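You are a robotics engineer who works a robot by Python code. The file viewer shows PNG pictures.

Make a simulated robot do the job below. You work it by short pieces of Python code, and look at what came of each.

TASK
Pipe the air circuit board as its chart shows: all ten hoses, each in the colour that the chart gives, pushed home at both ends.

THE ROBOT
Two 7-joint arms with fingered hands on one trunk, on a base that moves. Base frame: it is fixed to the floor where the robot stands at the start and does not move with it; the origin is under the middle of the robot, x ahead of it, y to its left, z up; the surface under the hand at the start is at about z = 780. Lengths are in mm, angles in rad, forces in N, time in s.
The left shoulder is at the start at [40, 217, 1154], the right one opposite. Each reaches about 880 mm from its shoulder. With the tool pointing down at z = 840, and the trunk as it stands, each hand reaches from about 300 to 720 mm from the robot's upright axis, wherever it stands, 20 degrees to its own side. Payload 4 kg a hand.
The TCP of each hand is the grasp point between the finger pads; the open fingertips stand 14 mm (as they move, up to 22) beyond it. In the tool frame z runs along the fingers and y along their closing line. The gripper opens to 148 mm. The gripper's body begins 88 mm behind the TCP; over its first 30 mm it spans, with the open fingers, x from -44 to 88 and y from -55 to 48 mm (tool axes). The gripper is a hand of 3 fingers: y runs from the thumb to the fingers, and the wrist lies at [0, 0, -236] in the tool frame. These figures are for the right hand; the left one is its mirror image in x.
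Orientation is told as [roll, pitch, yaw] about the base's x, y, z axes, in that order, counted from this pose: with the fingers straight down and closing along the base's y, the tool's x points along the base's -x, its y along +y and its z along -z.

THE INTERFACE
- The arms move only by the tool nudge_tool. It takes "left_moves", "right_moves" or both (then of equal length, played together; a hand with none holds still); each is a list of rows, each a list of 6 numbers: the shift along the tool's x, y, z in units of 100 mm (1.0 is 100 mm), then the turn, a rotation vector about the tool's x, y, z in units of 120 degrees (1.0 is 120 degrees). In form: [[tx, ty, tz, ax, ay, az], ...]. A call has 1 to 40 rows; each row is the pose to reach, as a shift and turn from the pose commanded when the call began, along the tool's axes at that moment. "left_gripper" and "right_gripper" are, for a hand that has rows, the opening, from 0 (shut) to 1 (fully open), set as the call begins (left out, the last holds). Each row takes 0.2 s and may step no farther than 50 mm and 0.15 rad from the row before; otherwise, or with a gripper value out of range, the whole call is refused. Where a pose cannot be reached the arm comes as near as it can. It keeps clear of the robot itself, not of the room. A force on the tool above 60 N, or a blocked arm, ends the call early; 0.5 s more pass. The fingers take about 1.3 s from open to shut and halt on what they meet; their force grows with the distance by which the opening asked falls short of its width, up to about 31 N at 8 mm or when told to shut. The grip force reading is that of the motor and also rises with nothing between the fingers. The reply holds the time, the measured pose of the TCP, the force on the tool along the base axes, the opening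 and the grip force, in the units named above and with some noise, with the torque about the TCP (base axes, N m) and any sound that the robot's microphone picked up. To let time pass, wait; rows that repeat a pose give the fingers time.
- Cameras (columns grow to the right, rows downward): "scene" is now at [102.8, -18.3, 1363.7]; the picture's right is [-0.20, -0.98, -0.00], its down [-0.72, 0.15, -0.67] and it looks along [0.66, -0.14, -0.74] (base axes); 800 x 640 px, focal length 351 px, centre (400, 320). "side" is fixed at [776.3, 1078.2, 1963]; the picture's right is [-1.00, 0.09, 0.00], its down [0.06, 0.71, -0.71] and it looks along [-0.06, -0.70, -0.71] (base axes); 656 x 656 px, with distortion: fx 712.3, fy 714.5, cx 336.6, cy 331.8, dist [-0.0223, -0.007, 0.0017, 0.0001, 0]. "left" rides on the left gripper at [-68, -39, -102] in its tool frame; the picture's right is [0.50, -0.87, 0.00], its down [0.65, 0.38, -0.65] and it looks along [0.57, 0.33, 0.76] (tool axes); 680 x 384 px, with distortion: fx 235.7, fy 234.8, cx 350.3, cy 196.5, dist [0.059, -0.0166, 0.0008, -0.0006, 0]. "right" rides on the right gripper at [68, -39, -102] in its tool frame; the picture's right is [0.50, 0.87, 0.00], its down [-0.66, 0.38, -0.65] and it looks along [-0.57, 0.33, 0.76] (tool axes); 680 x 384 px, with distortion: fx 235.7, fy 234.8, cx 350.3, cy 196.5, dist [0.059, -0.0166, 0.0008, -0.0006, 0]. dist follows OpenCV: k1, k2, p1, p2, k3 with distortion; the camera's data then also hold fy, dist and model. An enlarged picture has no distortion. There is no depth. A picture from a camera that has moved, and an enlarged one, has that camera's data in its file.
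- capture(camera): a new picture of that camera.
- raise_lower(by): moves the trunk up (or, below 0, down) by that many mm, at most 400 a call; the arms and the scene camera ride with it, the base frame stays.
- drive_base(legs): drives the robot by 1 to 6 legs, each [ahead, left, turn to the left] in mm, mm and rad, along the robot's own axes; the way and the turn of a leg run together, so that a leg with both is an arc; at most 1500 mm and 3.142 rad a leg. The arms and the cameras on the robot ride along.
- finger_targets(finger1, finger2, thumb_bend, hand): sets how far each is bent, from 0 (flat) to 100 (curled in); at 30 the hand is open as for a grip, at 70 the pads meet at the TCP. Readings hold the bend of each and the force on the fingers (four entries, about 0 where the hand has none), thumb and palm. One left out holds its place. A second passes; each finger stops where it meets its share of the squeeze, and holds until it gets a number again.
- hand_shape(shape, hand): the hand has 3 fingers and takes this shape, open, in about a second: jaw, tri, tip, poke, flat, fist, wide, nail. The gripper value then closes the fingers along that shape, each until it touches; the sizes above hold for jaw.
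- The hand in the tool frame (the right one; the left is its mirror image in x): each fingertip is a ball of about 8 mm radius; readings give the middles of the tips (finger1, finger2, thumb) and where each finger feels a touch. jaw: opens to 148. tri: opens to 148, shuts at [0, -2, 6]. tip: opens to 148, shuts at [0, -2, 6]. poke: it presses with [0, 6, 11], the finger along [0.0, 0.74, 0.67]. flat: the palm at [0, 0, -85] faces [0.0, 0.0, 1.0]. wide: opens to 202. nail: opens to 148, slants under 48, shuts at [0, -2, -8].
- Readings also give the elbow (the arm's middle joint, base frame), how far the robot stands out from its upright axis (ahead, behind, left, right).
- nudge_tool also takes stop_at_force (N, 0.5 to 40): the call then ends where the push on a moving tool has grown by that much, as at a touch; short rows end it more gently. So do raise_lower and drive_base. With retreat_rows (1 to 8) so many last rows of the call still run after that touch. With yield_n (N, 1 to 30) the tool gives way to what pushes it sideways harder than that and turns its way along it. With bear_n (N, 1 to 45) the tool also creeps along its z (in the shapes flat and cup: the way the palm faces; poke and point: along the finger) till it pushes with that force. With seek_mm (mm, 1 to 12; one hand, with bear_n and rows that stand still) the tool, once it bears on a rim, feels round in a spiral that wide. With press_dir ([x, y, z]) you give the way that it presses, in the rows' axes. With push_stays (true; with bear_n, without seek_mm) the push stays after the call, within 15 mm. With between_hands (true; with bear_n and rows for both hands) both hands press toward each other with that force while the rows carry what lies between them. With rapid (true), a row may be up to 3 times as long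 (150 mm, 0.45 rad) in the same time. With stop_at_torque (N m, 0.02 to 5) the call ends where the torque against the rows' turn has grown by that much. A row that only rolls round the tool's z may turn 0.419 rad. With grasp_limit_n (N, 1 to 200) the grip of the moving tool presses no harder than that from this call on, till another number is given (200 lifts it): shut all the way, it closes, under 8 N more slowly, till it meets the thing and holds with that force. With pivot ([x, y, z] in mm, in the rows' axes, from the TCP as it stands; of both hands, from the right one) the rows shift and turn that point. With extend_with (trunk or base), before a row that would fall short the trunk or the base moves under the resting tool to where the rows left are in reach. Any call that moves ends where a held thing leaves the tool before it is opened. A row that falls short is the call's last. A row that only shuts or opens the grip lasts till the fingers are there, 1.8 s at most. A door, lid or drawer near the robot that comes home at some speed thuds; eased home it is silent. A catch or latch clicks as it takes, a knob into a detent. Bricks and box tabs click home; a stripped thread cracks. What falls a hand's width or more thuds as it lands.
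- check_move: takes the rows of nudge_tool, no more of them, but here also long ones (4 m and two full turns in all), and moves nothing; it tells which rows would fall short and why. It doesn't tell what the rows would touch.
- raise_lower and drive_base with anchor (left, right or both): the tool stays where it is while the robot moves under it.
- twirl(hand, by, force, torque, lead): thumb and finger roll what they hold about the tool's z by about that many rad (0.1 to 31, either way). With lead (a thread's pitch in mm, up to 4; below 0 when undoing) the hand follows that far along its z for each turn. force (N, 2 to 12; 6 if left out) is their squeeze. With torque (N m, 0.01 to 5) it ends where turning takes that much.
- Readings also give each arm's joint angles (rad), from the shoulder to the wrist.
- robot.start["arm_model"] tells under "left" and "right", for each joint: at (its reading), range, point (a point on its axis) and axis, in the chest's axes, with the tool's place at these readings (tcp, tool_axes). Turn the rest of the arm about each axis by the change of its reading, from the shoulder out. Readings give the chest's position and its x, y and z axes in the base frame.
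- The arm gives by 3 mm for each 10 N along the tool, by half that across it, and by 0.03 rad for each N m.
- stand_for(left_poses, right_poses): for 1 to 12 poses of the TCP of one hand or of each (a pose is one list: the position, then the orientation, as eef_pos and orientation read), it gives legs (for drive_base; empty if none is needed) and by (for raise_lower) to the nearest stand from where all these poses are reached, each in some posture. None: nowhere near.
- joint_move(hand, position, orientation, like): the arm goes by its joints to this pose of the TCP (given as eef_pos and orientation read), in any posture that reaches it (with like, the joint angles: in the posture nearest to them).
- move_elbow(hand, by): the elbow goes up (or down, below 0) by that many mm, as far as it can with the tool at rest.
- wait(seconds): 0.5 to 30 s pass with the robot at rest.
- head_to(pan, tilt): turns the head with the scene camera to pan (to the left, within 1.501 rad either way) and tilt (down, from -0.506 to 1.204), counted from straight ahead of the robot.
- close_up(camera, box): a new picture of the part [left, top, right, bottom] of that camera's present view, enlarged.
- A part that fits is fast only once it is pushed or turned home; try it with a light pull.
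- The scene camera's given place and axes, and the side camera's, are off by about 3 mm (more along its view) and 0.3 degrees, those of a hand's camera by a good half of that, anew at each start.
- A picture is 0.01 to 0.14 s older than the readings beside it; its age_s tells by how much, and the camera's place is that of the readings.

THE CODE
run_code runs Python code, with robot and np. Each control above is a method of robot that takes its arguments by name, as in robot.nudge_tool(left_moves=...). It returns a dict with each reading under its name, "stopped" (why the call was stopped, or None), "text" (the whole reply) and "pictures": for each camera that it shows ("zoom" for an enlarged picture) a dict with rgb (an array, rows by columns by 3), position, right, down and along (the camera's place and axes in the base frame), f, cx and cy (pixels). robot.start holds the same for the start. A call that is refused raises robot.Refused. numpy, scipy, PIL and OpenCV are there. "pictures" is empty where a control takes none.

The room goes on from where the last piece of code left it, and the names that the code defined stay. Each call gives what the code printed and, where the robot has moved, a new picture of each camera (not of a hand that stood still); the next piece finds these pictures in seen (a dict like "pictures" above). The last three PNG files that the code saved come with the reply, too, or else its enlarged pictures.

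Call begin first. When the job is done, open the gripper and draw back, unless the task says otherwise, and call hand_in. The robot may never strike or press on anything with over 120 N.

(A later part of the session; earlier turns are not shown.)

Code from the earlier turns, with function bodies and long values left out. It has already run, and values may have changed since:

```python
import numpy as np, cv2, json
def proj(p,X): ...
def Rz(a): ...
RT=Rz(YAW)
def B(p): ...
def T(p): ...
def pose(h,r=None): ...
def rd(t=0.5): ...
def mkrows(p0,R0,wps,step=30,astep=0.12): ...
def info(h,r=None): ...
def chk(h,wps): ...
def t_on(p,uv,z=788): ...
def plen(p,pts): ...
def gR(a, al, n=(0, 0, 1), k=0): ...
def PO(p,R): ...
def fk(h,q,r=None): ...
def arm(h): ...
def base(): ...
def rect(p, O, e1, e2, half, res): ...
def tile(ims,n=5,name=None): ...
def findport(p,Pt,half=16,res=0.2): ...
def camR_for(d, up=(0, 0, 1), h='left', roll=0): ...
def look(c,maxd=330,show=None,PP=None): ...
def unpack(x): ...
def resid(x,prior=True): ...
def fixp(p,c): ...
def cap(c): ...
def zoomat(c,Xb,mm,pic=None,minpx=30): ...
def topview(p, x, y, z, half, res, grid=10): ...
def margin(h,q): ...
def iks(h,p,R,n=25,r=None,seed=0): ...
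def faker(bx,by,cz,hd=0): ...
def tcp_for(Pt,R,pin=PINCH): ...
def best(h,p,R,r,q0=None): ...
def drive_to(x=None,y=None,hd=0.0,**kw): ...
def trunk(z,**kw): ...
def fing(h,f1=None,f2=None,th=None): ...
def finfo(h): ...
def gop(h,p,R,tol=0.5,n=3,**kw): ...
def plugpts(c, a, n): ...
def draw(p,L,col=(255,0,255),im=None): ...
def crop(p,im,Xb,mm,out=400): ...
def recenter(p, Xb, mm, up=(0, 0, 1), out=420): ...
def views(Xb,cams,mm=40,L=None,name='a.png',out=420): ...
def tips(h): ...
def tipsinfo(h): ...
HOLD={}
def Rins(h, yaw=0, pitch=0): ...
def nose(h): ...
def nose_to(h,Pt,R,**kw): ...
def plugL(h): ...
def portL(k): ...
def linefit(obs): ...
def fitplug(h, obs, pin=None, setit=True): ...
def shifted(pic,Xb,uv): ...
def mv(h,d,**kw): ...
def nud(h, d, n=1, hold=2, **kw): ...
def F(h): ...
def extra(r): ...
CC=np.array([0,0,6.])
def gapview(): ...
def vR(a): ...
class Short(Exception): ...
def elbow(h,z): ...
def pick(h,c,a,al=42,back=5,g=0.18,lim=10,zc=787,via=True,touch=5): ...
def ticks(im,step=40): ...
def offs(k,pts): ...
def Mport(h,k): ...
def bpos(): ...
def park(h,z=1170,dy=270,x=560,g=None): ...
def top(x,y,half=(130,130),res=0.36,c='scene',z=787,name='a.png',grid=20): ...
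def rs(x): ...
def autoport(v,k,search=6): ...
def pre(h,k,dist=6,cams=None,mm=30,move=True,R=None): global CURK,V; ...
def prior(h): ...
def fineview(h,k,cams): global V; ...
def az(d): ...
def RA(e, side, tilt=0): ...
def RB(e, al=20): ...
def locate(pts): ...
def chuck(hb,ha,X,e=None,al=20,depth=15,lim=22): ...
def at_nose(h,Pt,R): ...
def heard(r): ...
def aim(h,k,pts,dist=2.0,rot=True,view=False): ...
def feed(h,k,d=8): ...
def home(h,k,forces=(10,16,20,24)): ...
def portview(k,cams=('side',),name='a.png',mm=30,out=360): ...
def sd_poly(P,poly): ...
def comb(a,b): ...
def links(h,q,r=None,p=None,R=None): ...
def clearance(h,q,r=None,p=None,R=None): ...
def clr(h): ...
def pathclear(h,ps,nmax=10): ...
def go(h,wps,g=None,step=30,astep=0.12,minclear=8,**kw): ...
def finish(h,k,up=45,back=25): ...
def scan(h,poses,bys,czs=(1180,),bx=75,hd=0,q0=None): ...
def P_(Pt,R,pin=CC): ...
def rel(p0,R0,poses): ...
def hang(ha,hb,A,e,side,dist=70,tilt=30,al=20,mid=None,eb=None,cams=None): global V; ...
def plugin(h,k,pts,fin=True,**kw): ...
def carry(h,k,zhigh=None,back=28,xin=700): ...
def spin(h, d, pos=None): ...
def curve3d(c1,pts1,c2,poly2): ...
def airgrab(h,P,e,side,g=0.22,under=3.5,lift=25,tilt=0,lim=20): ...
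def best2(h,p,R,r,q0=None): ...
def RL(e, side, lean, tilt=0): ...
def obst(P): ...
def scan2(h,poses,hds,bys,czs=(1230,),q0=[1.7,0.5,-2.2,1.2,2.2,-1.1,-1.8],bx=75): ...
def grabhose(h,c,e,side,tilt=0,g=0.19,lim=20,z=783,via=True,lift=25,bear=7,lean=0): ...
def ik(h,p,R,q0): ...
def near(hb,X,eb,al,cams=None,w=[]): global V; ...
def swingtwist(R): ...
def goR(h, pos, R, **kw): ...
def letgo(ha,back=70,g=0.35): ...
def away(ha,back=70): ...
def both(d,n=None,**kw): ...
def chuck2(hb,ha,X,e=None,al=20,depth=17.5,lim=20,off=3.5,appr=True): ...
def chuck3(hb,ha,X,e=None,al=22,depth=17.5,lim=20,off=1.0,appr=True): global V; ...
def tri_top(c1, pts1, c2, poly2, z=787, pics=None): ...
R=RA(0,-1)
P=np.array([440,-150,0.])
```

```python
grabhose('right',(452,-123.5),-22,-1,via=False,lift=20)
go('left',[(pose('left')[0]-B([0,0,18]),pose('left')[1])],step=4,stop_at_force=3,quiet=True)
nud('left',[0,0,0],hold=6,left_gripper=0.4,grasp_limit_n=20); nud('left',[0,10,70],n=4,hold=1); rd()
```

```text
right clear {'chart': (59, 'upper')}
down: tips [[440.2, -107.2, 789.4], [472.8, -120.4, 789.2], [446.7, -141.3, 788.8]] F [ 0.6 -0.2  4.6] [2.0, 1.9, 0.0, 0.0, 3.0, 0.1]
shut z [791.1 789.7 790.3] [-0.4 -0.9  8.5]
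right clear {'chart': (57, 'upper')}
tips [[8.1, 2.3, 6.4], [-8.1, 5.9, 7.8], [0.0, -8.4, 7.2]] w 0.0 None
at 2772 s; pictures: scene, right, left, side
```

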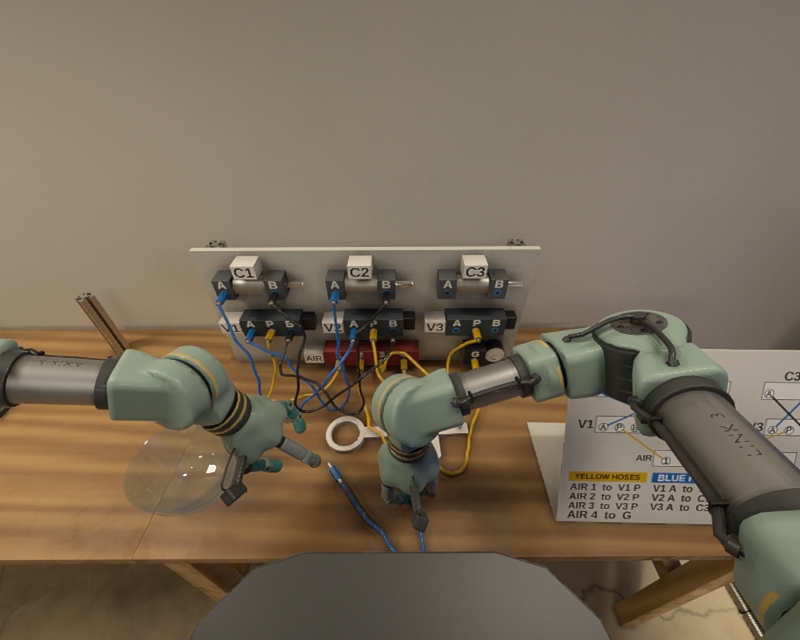

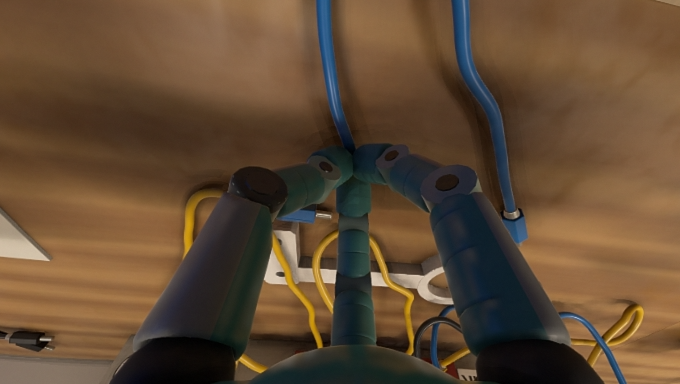

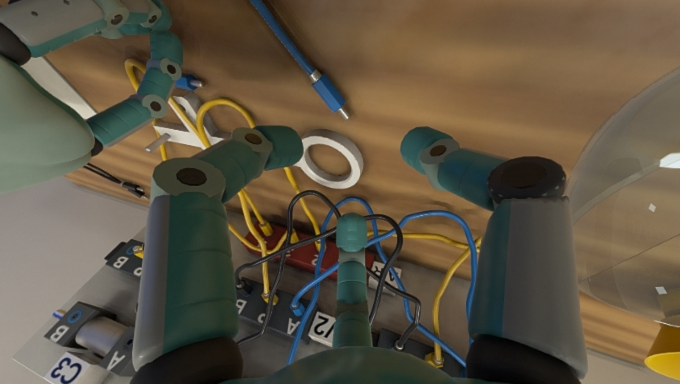

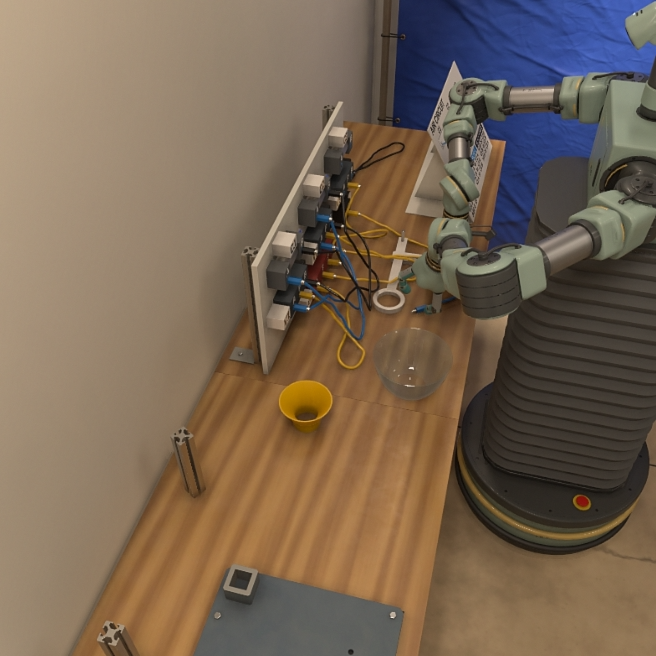

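```python
go('left',[(B([490,70,1000]),pose('left')[1]),(B([500,190,1130]),RB(100,22))],quiet=True)
R=pose('right')[1]
go('right',[(B([480,-130,900]),R),(B([520,-150,1000]),RA(30,-1,10)),(B([530,-170,1110]),RA(90,-1,28))],step=15,astep=0.07,quiet=True); arm('right')
drive_to(75,-170,anchor='right'); rd(1.5)
A=T(pose('right')[0]); V=views(B(A+[0,70,-10]),['left','scene','side'],90,out=400)
```

```text
right q [1.496, 0.607, -1.093, 1.904, 2.365, -1.85, -1.232] elbow [ 429. -512. 1202.] wrist [ 525. -277. 1320.]
base [  70.6 -166.5] -0.001 chest z 1209.8
at 2787 s; pictures: scene, right, left, side, a.png
```

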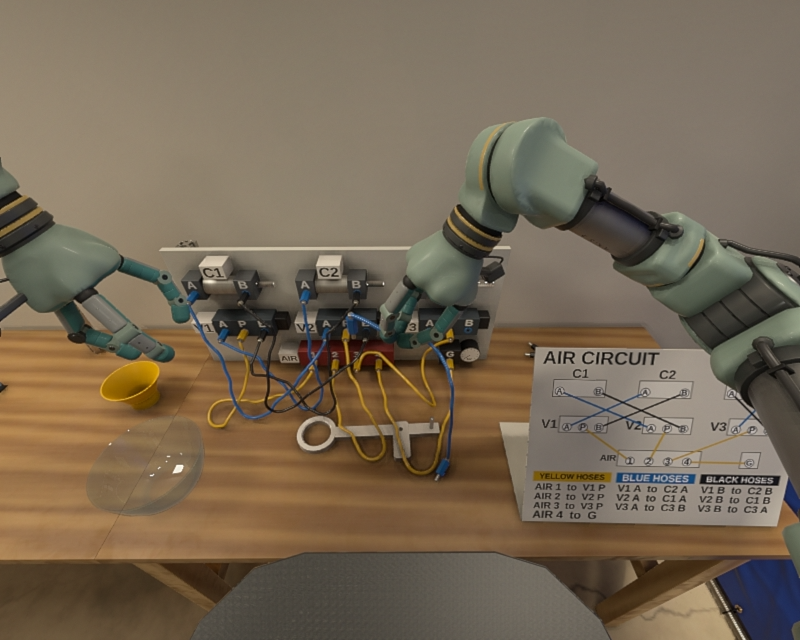

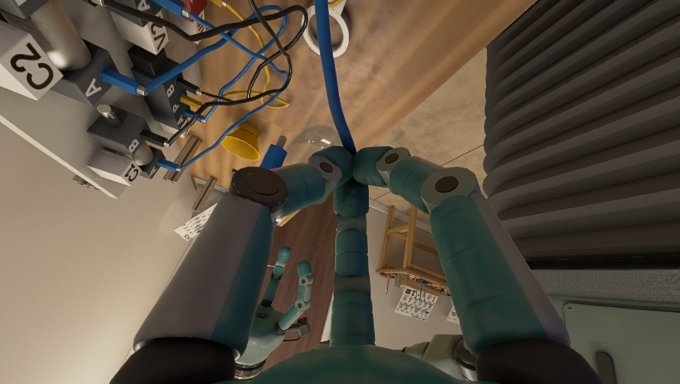

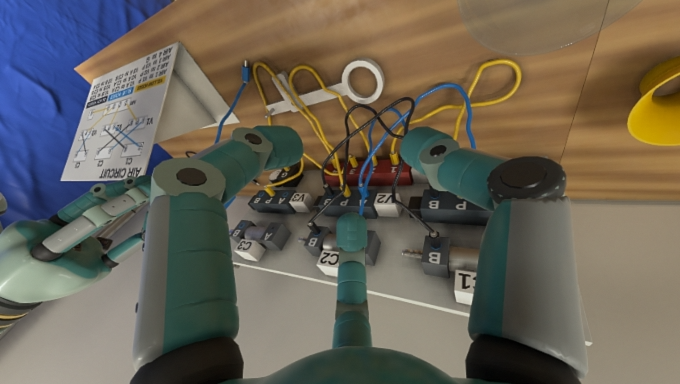

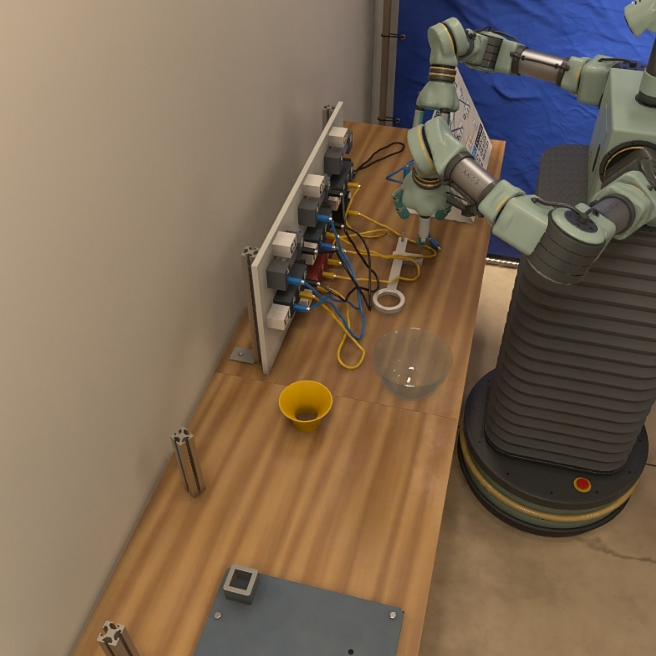

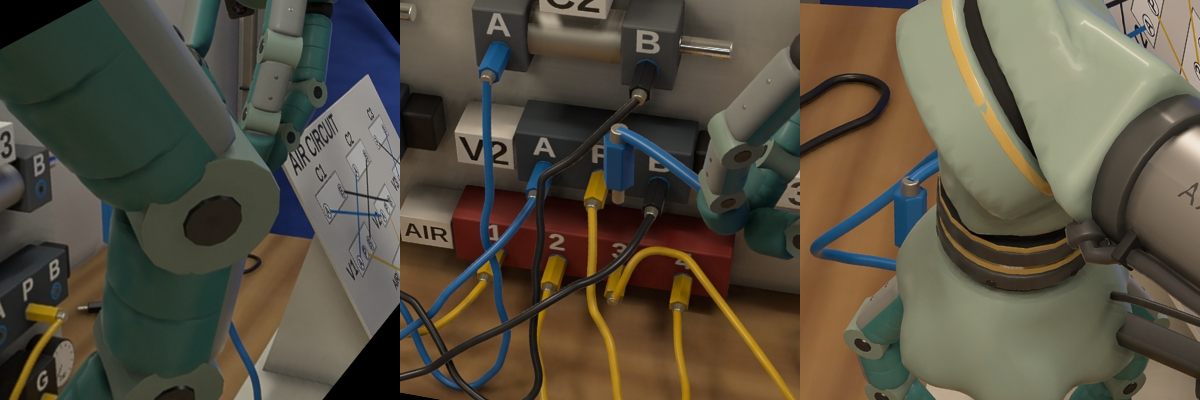

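```python
X0=locate({'scene':[((219,130),0),((218,203),45.5)],'side':[((111,184),0)]}); print(X0-A)
go('right',[(B([515,-170,1095]),RA(120,-1,25))],step=10,astep=0.05,quiet=True); rd(1.5); arm('right')
A1=T(pose('right')[0]); X=A1+Rz(np.radians(30))@(X0-A); d=X-A1; e=np.degrees(np.arctan2(d[1],d[0])); print(X,e); A=A1
goR('left',X+az(e)*140+[0,0,40],RB(e,22),g=0.36)
near('left',X,e,22,cams=['left','scene','right'])
```

```text
ferrule top [ 570.9  -100.54 1106.75] res 1.1
[41.13 69.52 -3.45]
right q [1.492, 0.365, -1.115, 1.689, 2.55, -2.073, -1.585] elbow [ 464. -490. 1197.] wrist [ 561. -254. 1312.]
[ 517.51  -89.65 1091.95] 89.38665926131048
left q [2.073, 0.845, -1.878, 1.948, 2.512, -1.421, -0.173] elbow [ 351.  303. 1327.] wrist [ 515.   77. 1325.]
at 2795 s; pictures: scene, right, left, side, a.png
```

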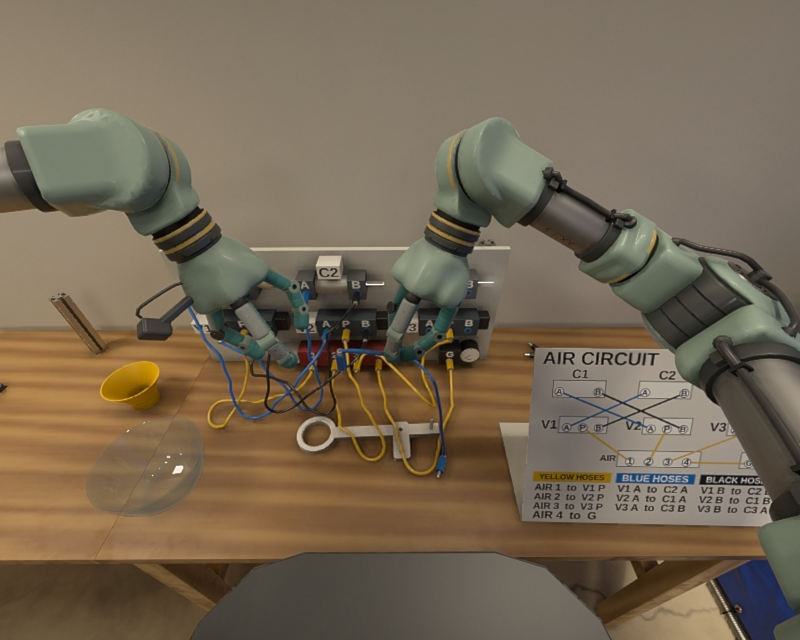

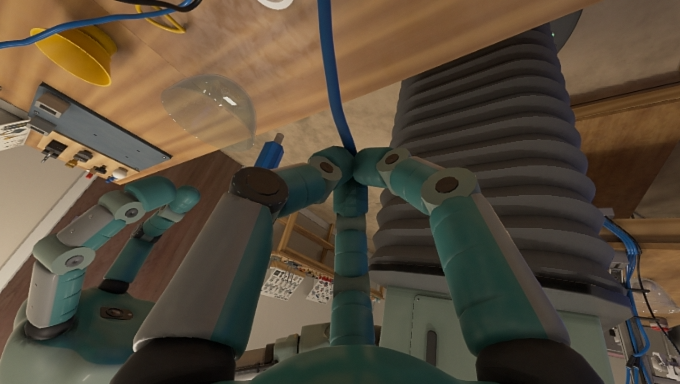

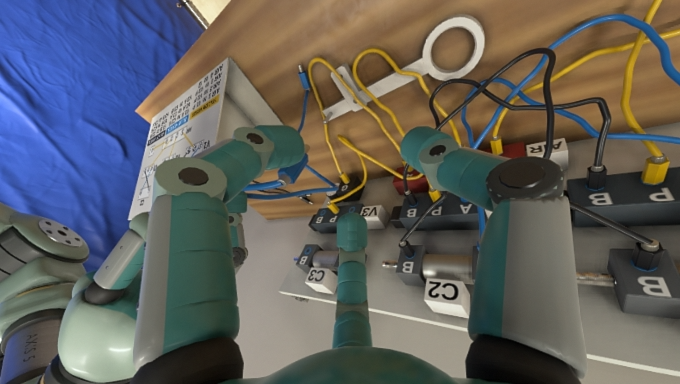

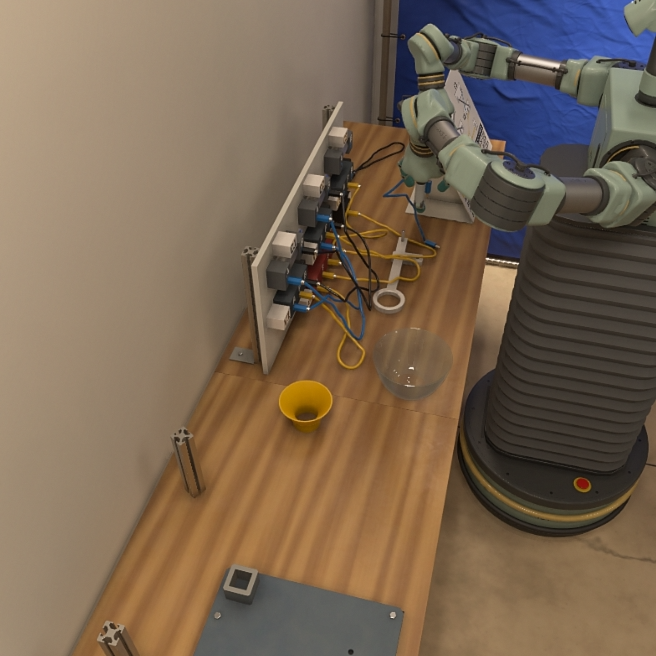

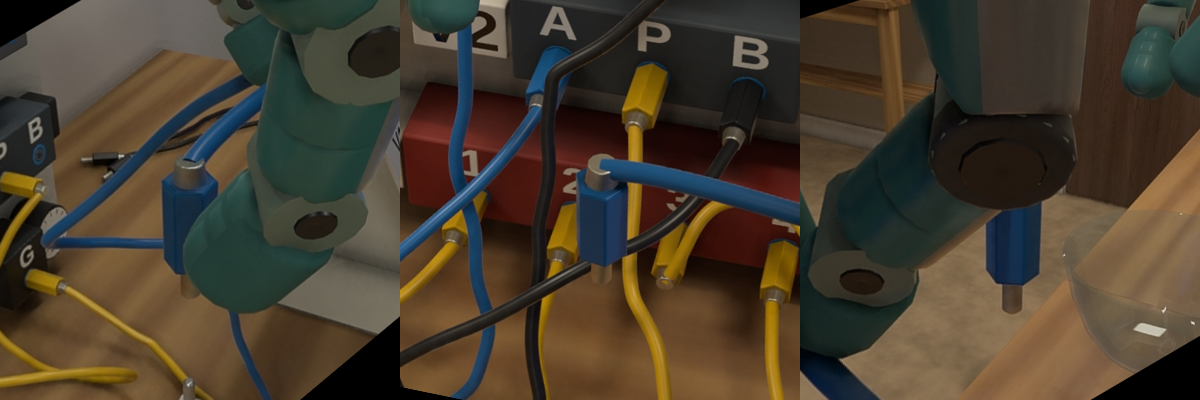

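```python
print(info('left'));print(info('right'))
```

```text
left T [ 519.1  -12.9 1106.4] z [-0.   -0.37 -0.93] y [-0.01 -0.93  0.37] F [ 0.9  0.2 -0.4] w 57.6 gf 0.1 stop None
None
right T [ 516.7 -170.6 1095.4] z [-0.21  0.36 -0.91] y [-0.86 -0.5  -0.  ] F [-0.7 -0.  -0.5] w 0.0 gf 20.0 stop None
None
at 2795 s; pictures: none, as the robot has not moved
```

```python
X=locate({'left':[((189,162),0),((191,293),45.5)],'scene':[((201,162),0),((202,279),45.5)],'right':[((212,309),45.5)]})
ims=[]
for c,v in V.items():
    ims.append(draw(v,[B(X),B(X-[0,0,45.5])]) if False else v['rgb'])
    print(c,proj(v,B(X)).round(),proj(v,B(X-[0,0,45.5])).round())
tile(ims,3,'a.png')
```

```text
ferrule top [ 520.76  -89.49 1087.7 ] res 0.9
left [189. 164.] [190. 293.]
scene [202. 164.] [202. 276.]
right [211. 166.] [210. 308.]
at 2795 s; pictures: a.png
```

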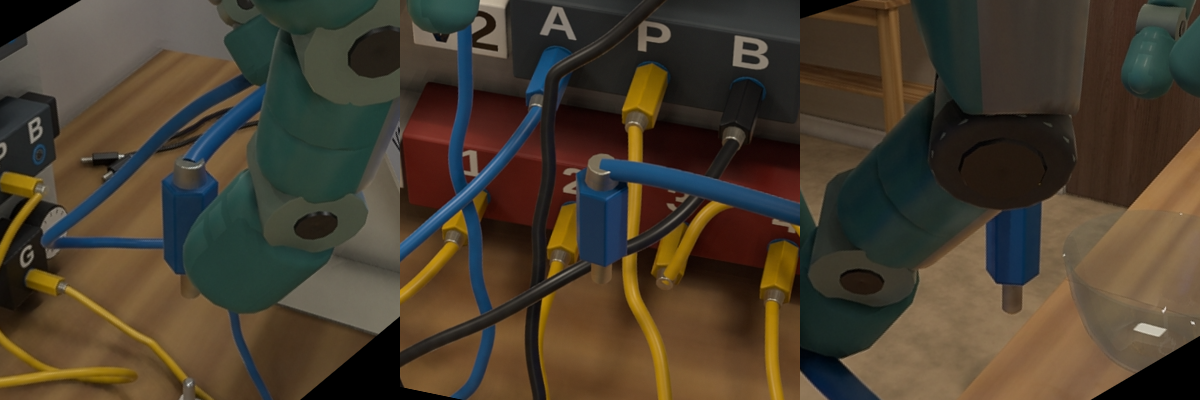

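```python
chuck3('left','right',X)
```

```text
hose azimuth 87 dist 81.0 dz -8.0
left bend [67.0, 68.0, 67.0] tips [[-11.8, 6.1, 6.4], [9.9, 4.9, 4.8], [-0.4, -13.7, 6.0]] ff [5.9, 6.2, 0.0, 0.1, 3.5, 0.0] gf 8.0 [('left_touch', [[-7.5, 3.8, 4.9], [5.6, 2.0, 4.9], [-0.8, -8.3, 8.1]])]
left bend [68.0, 69.0, 67.0] tips [[-11.1, 6.5, 5.1], [9.9, 4.9, 4.8], [1.0, -11.7, 4.1]] ff [19.3, 19.2, 0.0, 0.1, 15.8, 0.0] gf 20.2 [('left_touch', [[-6.8, 4.2, 4.7], [6.6, 2.6, 4.2], [-0.1, -7.1, 5.7]])]
at 2805 s; pictures: scene, left, side, a.png
```

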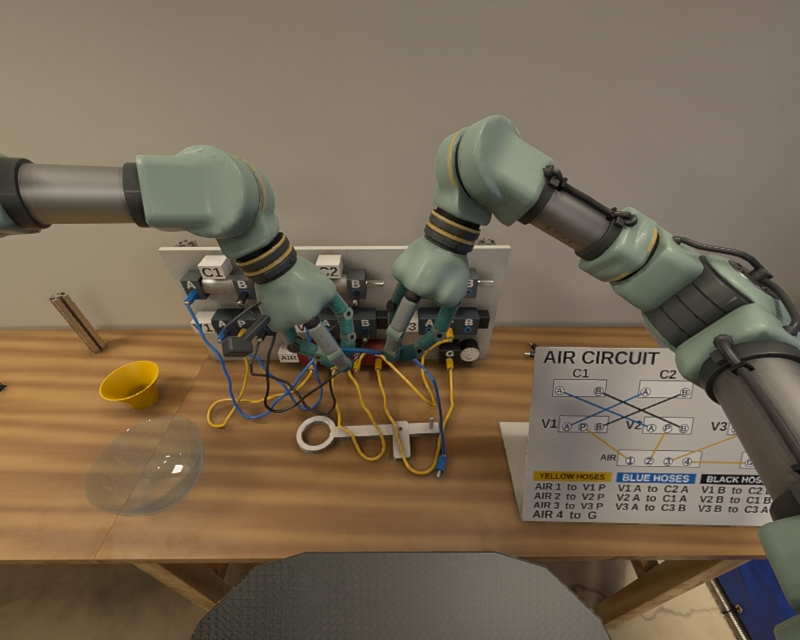

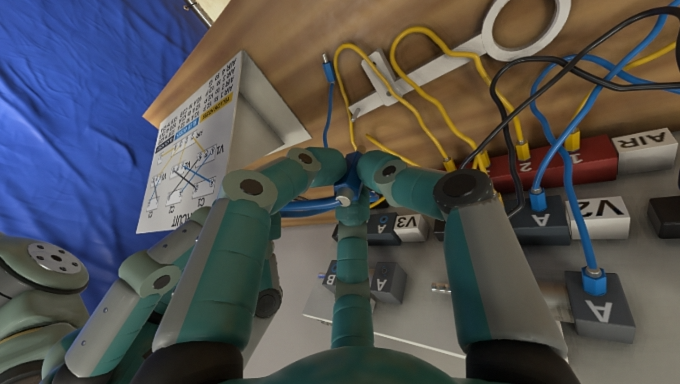

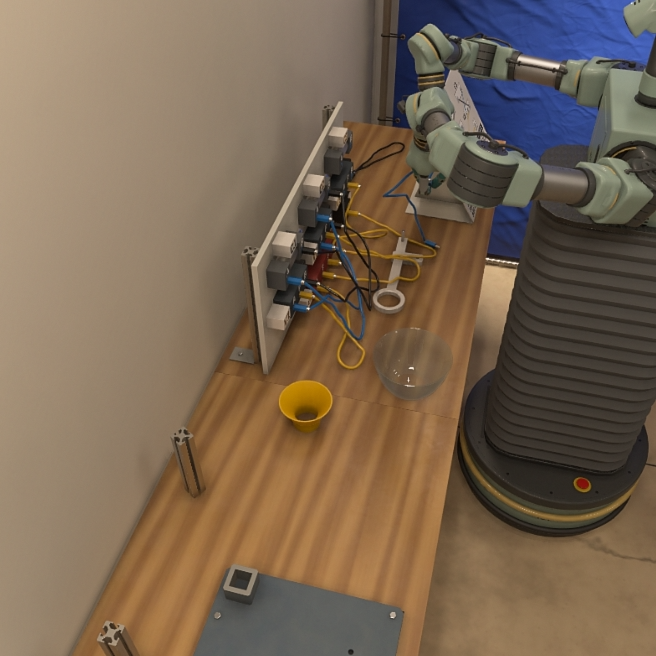

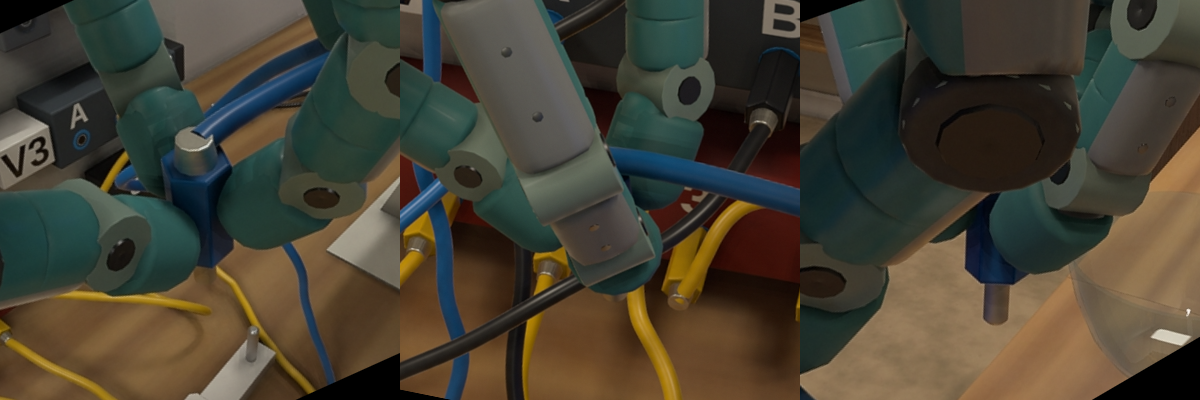

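```python
fitplug('left',[(V['left'],(193,136),46),(V['right'],(195,320),0.4),(V['right'],(195,280),None)])
rd(3); finfo('left')
top(560,-200,half=(200,170),res=0.5,c='scene',name='b.png',grid=20)
```

```text
nose [12.55 14.87 25.76] ax [0.28 0.2  0.94] world [ 531.1  -110.83 1056.16] [ 0.26 -0.55 -0.79] res 0.18
left bend [68.0, 69.0, 67.0] tips [[-11.1, 6.5, 5.1], [9.9, 4.9, 4.8], [1.0, -11.7, 4.1]] ff [19.7, 20.1, 0.0, 0.0, 15.5, 0.0] gf 20.0 [('left_touch', [[-6.8, 3.7, 5.2], [5.1, 3.0, 3.7], [0.0, -6.9, 6.3]])]
at 2808 s; pictures: scene, side, b.png
```

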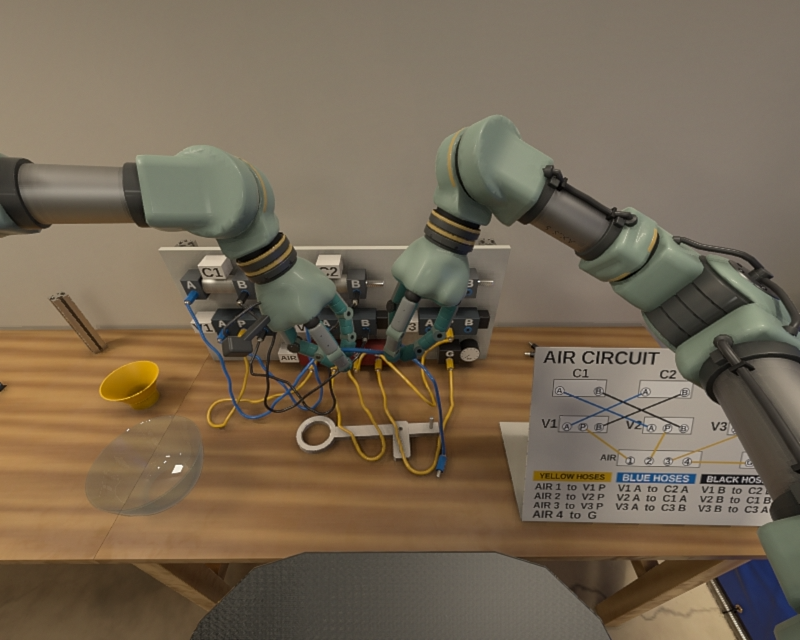

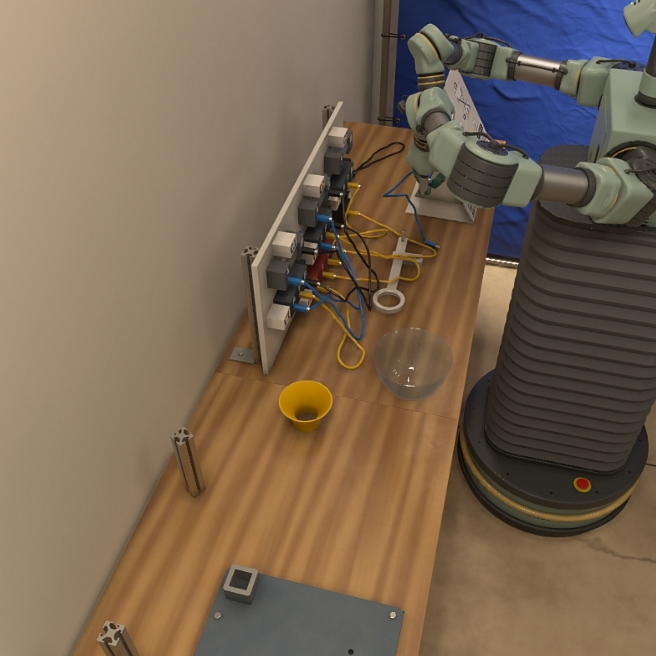

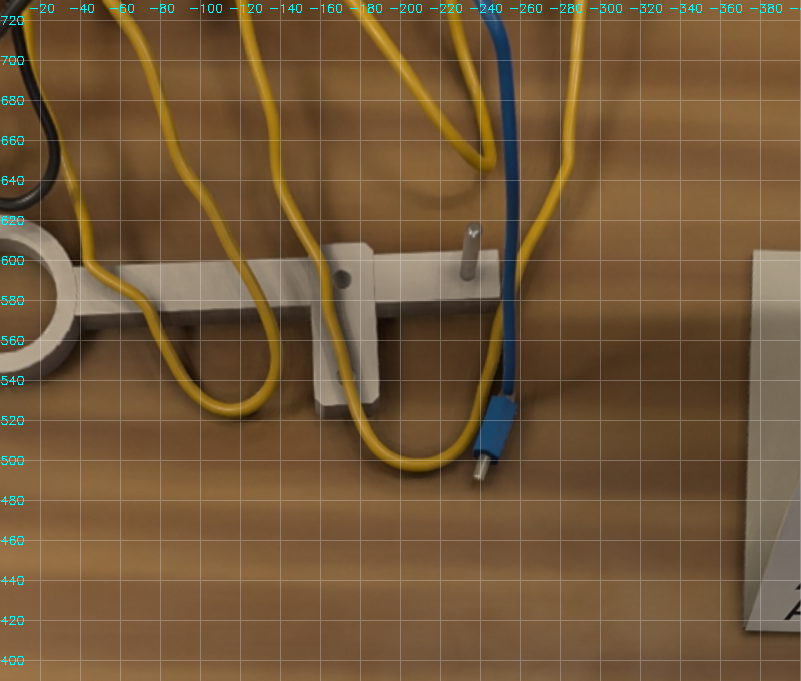

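```python
fitplug('left',[(V['left'],(193,136),46),(V['left'],(212,262),None),(V['right'],(195,320),0.4),(V['right'],(194,280),None)],pin=np.array([-0.5,0,5.]))
p,R=pose('left'); n=p+R@HOLD['left']['nose']; a=R@HOLD['left']['ax']
for c in V: print(c,[proj(V[c],n-a*s).round() for s in (0,12,40,46)])
```

```text
nose [ 3.41 -1.96 30.65] ax [ 0.06 -0.19  0.98] world [ 522.66  -96.66 1045.28] [ 0.05 -0.2  -0.98] res 1.71
left [array([212., 264.]), array([208., 237.]), array([198., 160.]), array([196., 139.])]
scene [array([232., 282.]), array([221., 247.]), array([196., 163.]), array([191., 144.])]
right [array([192., 319.]), array([195., 271.]), array([201., 151.]), array([202., 124.])]
at 2808 s; pictures: none, as the robot has not moved
```

```python
nud('right',[0,0,0],hold=5,right_gripper=0.28)
nud('right',[0,0,0],hold=5,right_gripper=0.45)
p,R=pose('right'); go('right',[(p-R[:,2]*50,R)],quiet=True); finfo('left'); info('right')
V=views(nose('left')@RT.T+0 if False else B(nose('left')),['left','scene','right'],60,out=400)
```

```text
left bend [68.0, 69.0, 67.0] tips [[-11.1, 6.5, 5.1], [9.9, 4.9, 4.8], [1.0, -11.7, 4.1]] ff [19.1, 18.9, 0.0, 0.0, 17.8, 0.1] gf 19.5 [('left_touch', [[-6.3, 2.5, 4.9], [5.6, 3.2, 3.2], [0.1, -6.6, 6.7]])]
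right T [ 526.7 -188.6 1140.8] z [-0.21  0.36 -0.91] y [-0.86 -0.5  -0.  ] F [ 0.4 -0.8  0.5] w 66.3 gf 0.0 stop None
at 2814 s; pictures: scene, right, side, a.png
```

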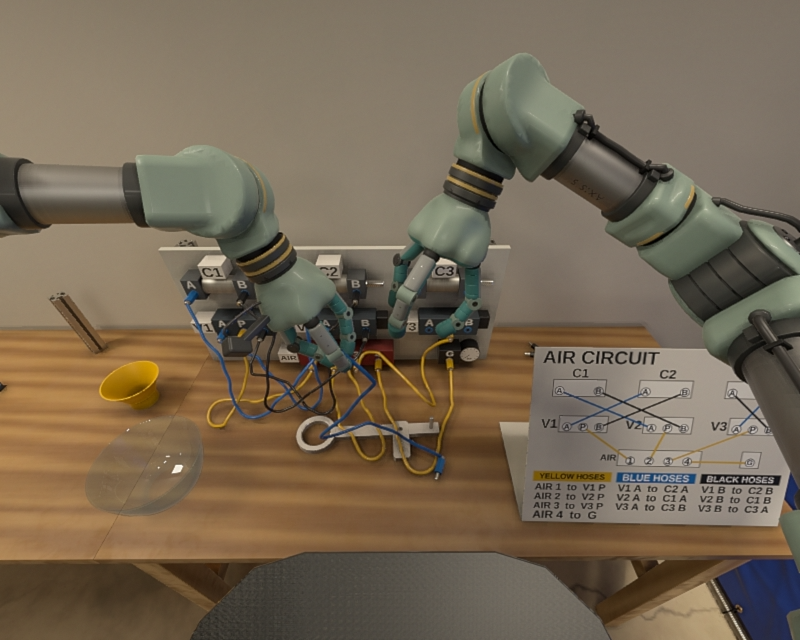

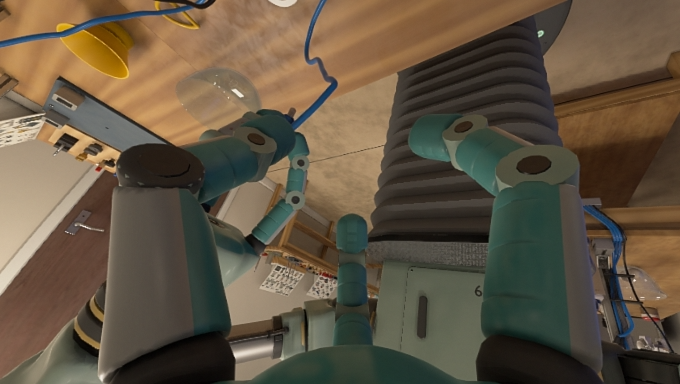

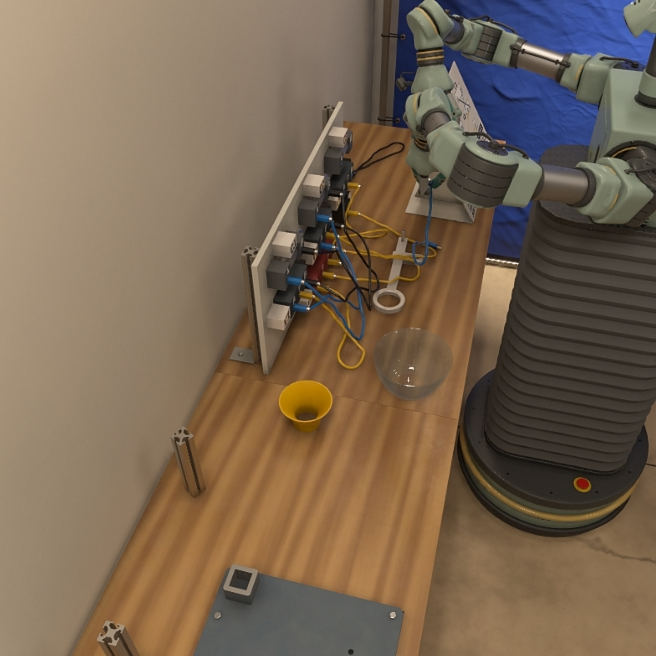

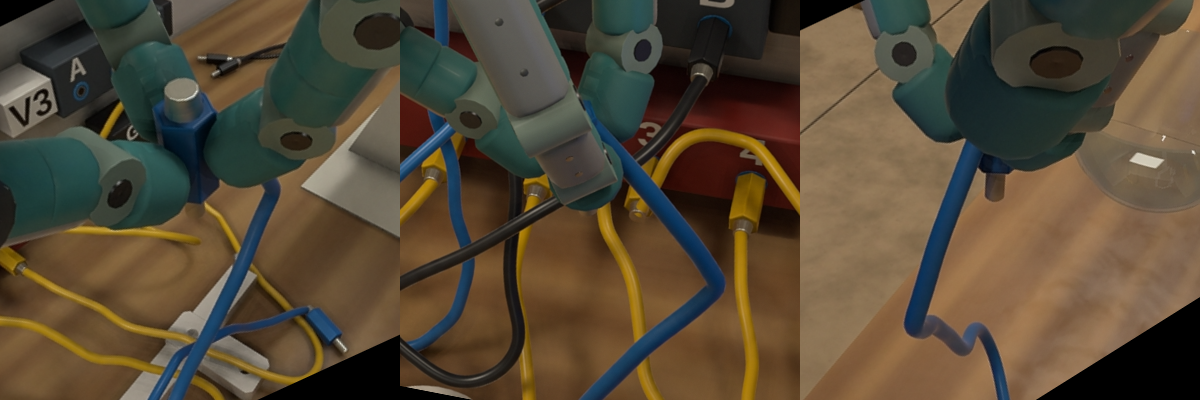

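```python
fitplug('left',[(V['left'],(181,90),46),(V['left'],(196,210),0.4),(V['right'],(194,198),0.4)],pin=np.array([-0.3,0,5.]))
away('right',back=15); info('left')
```

```text
nose [ 1.21 -4.6  31.21] ax [-0.   -0.24  0.97] world [ 520.72  -94.17 1043.65] [-0.   -0.15 -0.99] res 1.06
left T [ 521.   -89.8 1076. ] z [-0.01 -0.37 -0.93] y [-0.05 -0.93  0.37] F [ 0.6 -0.6 -0.1] w 11.0 gf 20.2 stop None
at 2819 s; pictures: scene, right, side
```

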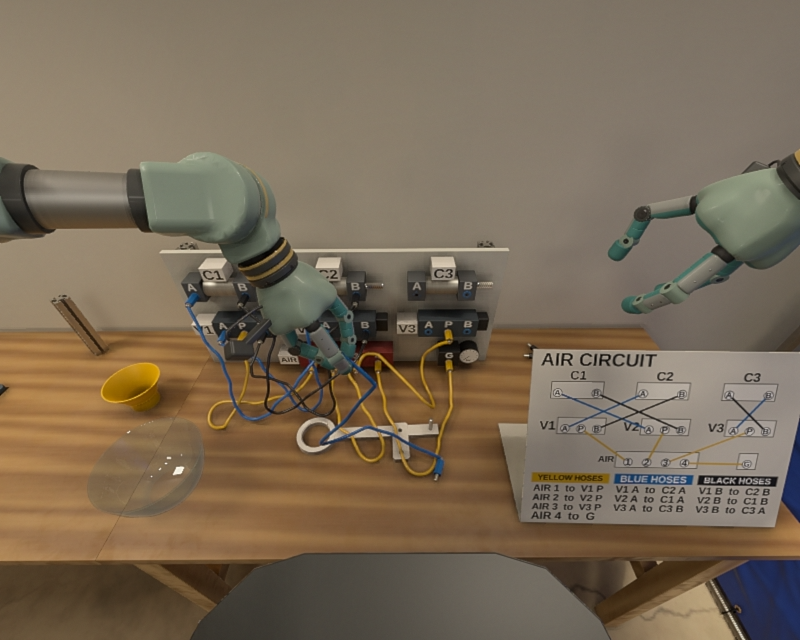

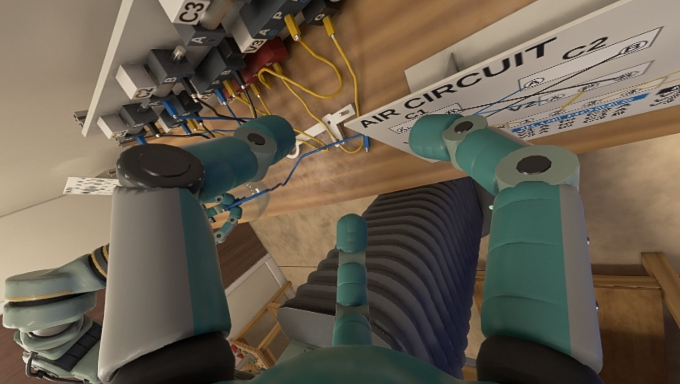

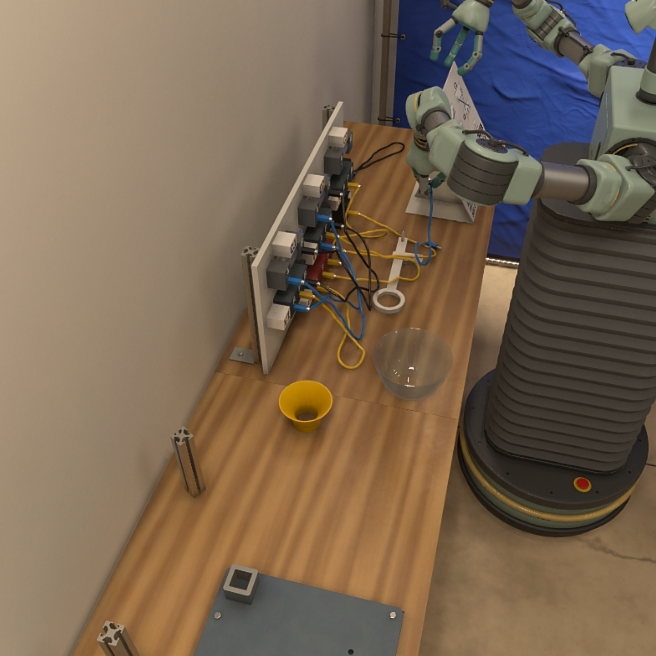

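```python
p,R=pose('left')
trunk(1300); info('left')
go('left',[(B([520,-130,1215]),R),(B([500,-130,1250]),R)],step=15,quiet=True); info('left'); arm('left'); finfo('left')
```

```text
left T [ 521.3  -89.7 1163. ] z [-0.02 -0.37 -0.93] y [-0.04 -0.93  0.37] F [ 0.3  0.6 -0.2] w 11.0 gf 20.5 stop None
left T [ 499.9 -129.  1250.6] z [-0.02 -0.37 -0.93] y [-0.04 -0.93  0.37] F [-0.2  0.7 -1.3] w 11.0 gf 19.9 stop None
left q [2.161, 0.567, -1.813, 1.899, 2.587, -1.354, -0.014] elbow [ 388.  219. 1475.] wrist [ 500.  -37. 1471.]
left bend [68.0, 69.0, 67.0] tips [[-11.1, 6.5, 5.1], [9.9, 4.9, 4.8], [1.0, -11.7, 4.1]] ff [19.0, 18.9, 0.0, 0.0, 17.7, 0.1] gf 19.9 [('left_touch', [[-6.5, 2.5, 5.0], [6.8, 3.0, 3.9], [-0.5, -6.4, 6.0]])]
at 2824 s; pictures: scene, right, left, side
```

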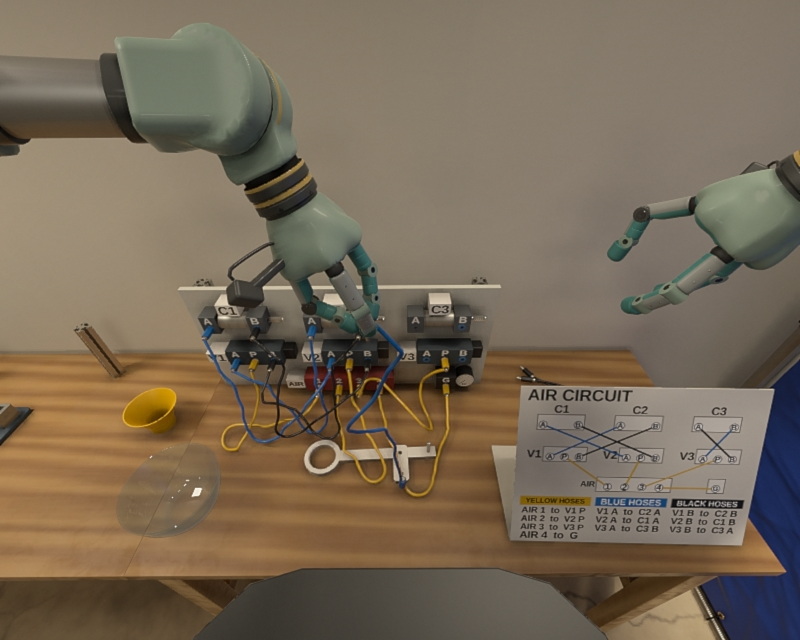

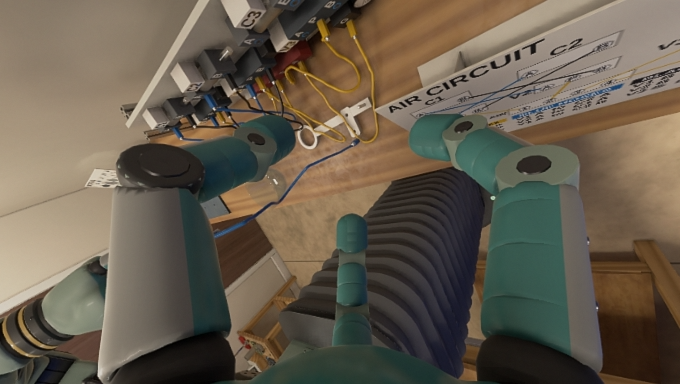

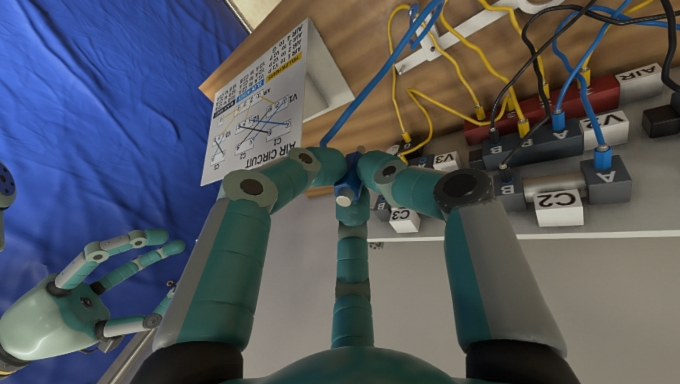

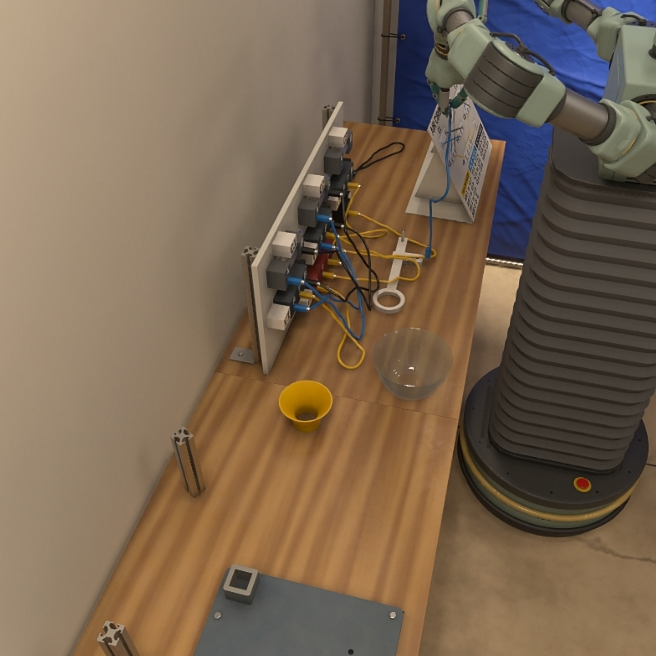

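```python
p,R=pose('left')
go('left',[(B([500,-129,1285]),R),(B([440,-40,1285]),R)],step=12,quiet=True); rd(1.5); info('left')
V=views(B([450,-80,820]),['scene','side','right'],110,out=400)
```

```text
left T [ 438.3  -38.9 1280.1] z [-0.02 -0.37 -0.93] y [-0.04 -0.93  0.37] F [-0.7  0.1 -0.8] w 11.0 gf 20.1 stop None
at 2832 s; pictures: scene, left, side, a.png
```

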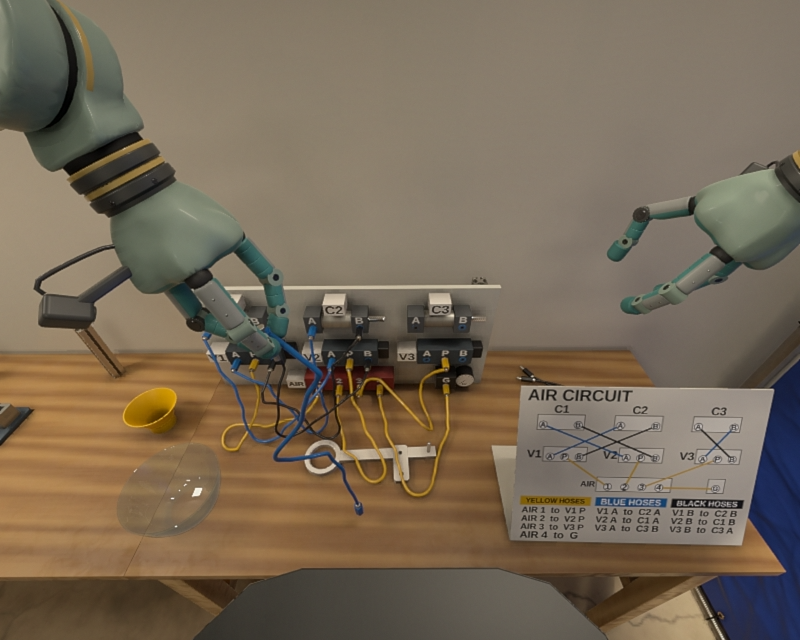

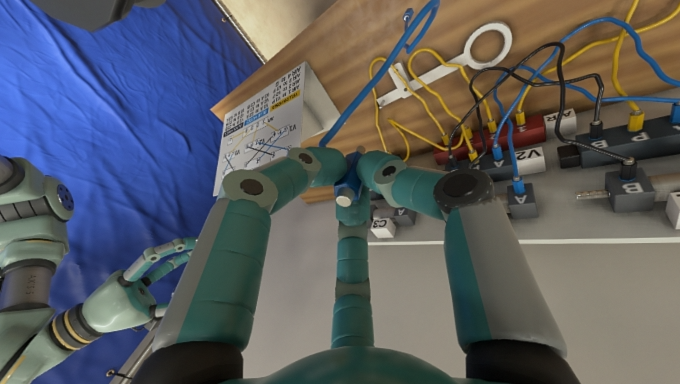

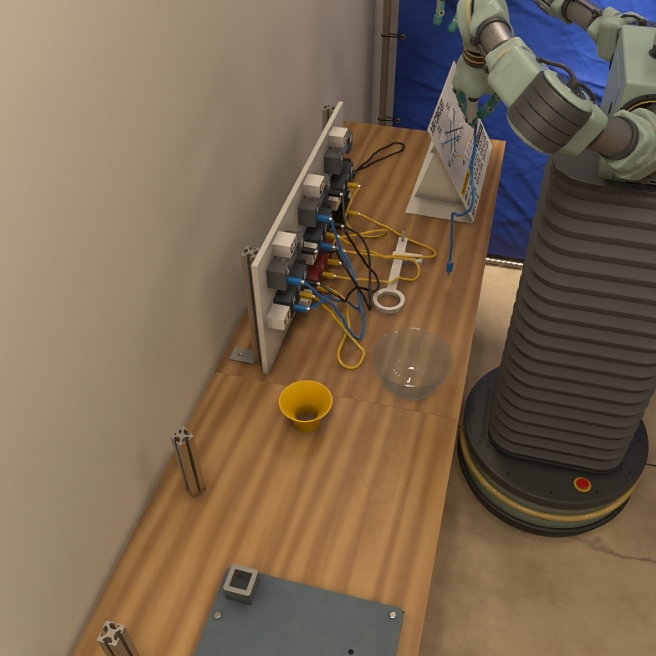

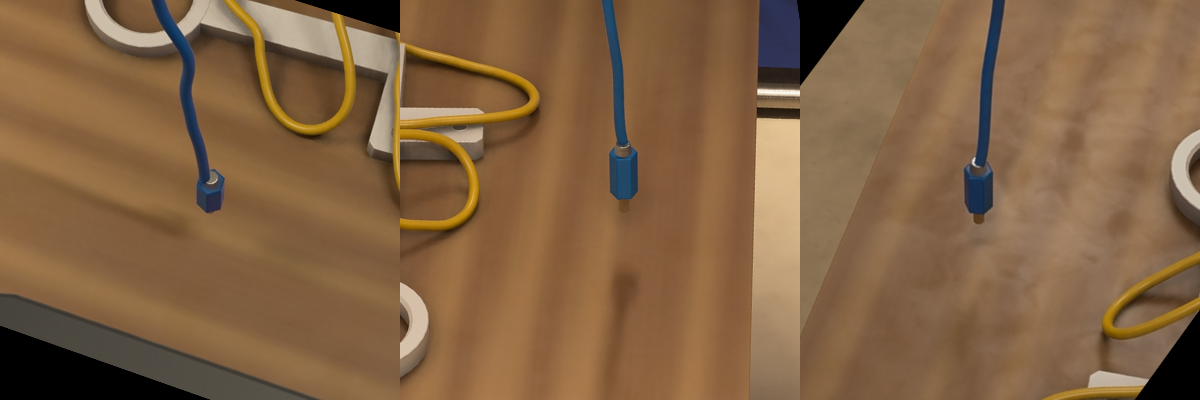

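```python
p,R=pose('left')
go('left',[(B([445,0,1275]),R),(B([445,0,1240]),R),(B([445,-50,1190]),R),(B([445,-130,1120]),R)],step=12,quiet=True); info('left')
top(520,-120,half=(230,160),res=0.5,c='scene',name='b.png',grid=20)
```

```text
left T [ 446.2 -130.6 1124.4] z [-0.01 -0.37 -0.93] y [-0.05 -0.93  0.37] F [ 1.1 -0.4 -0.9] w 11.1 gf 20.0 stop None
at 2841 s; pictures: scene, left, side, b.png
```

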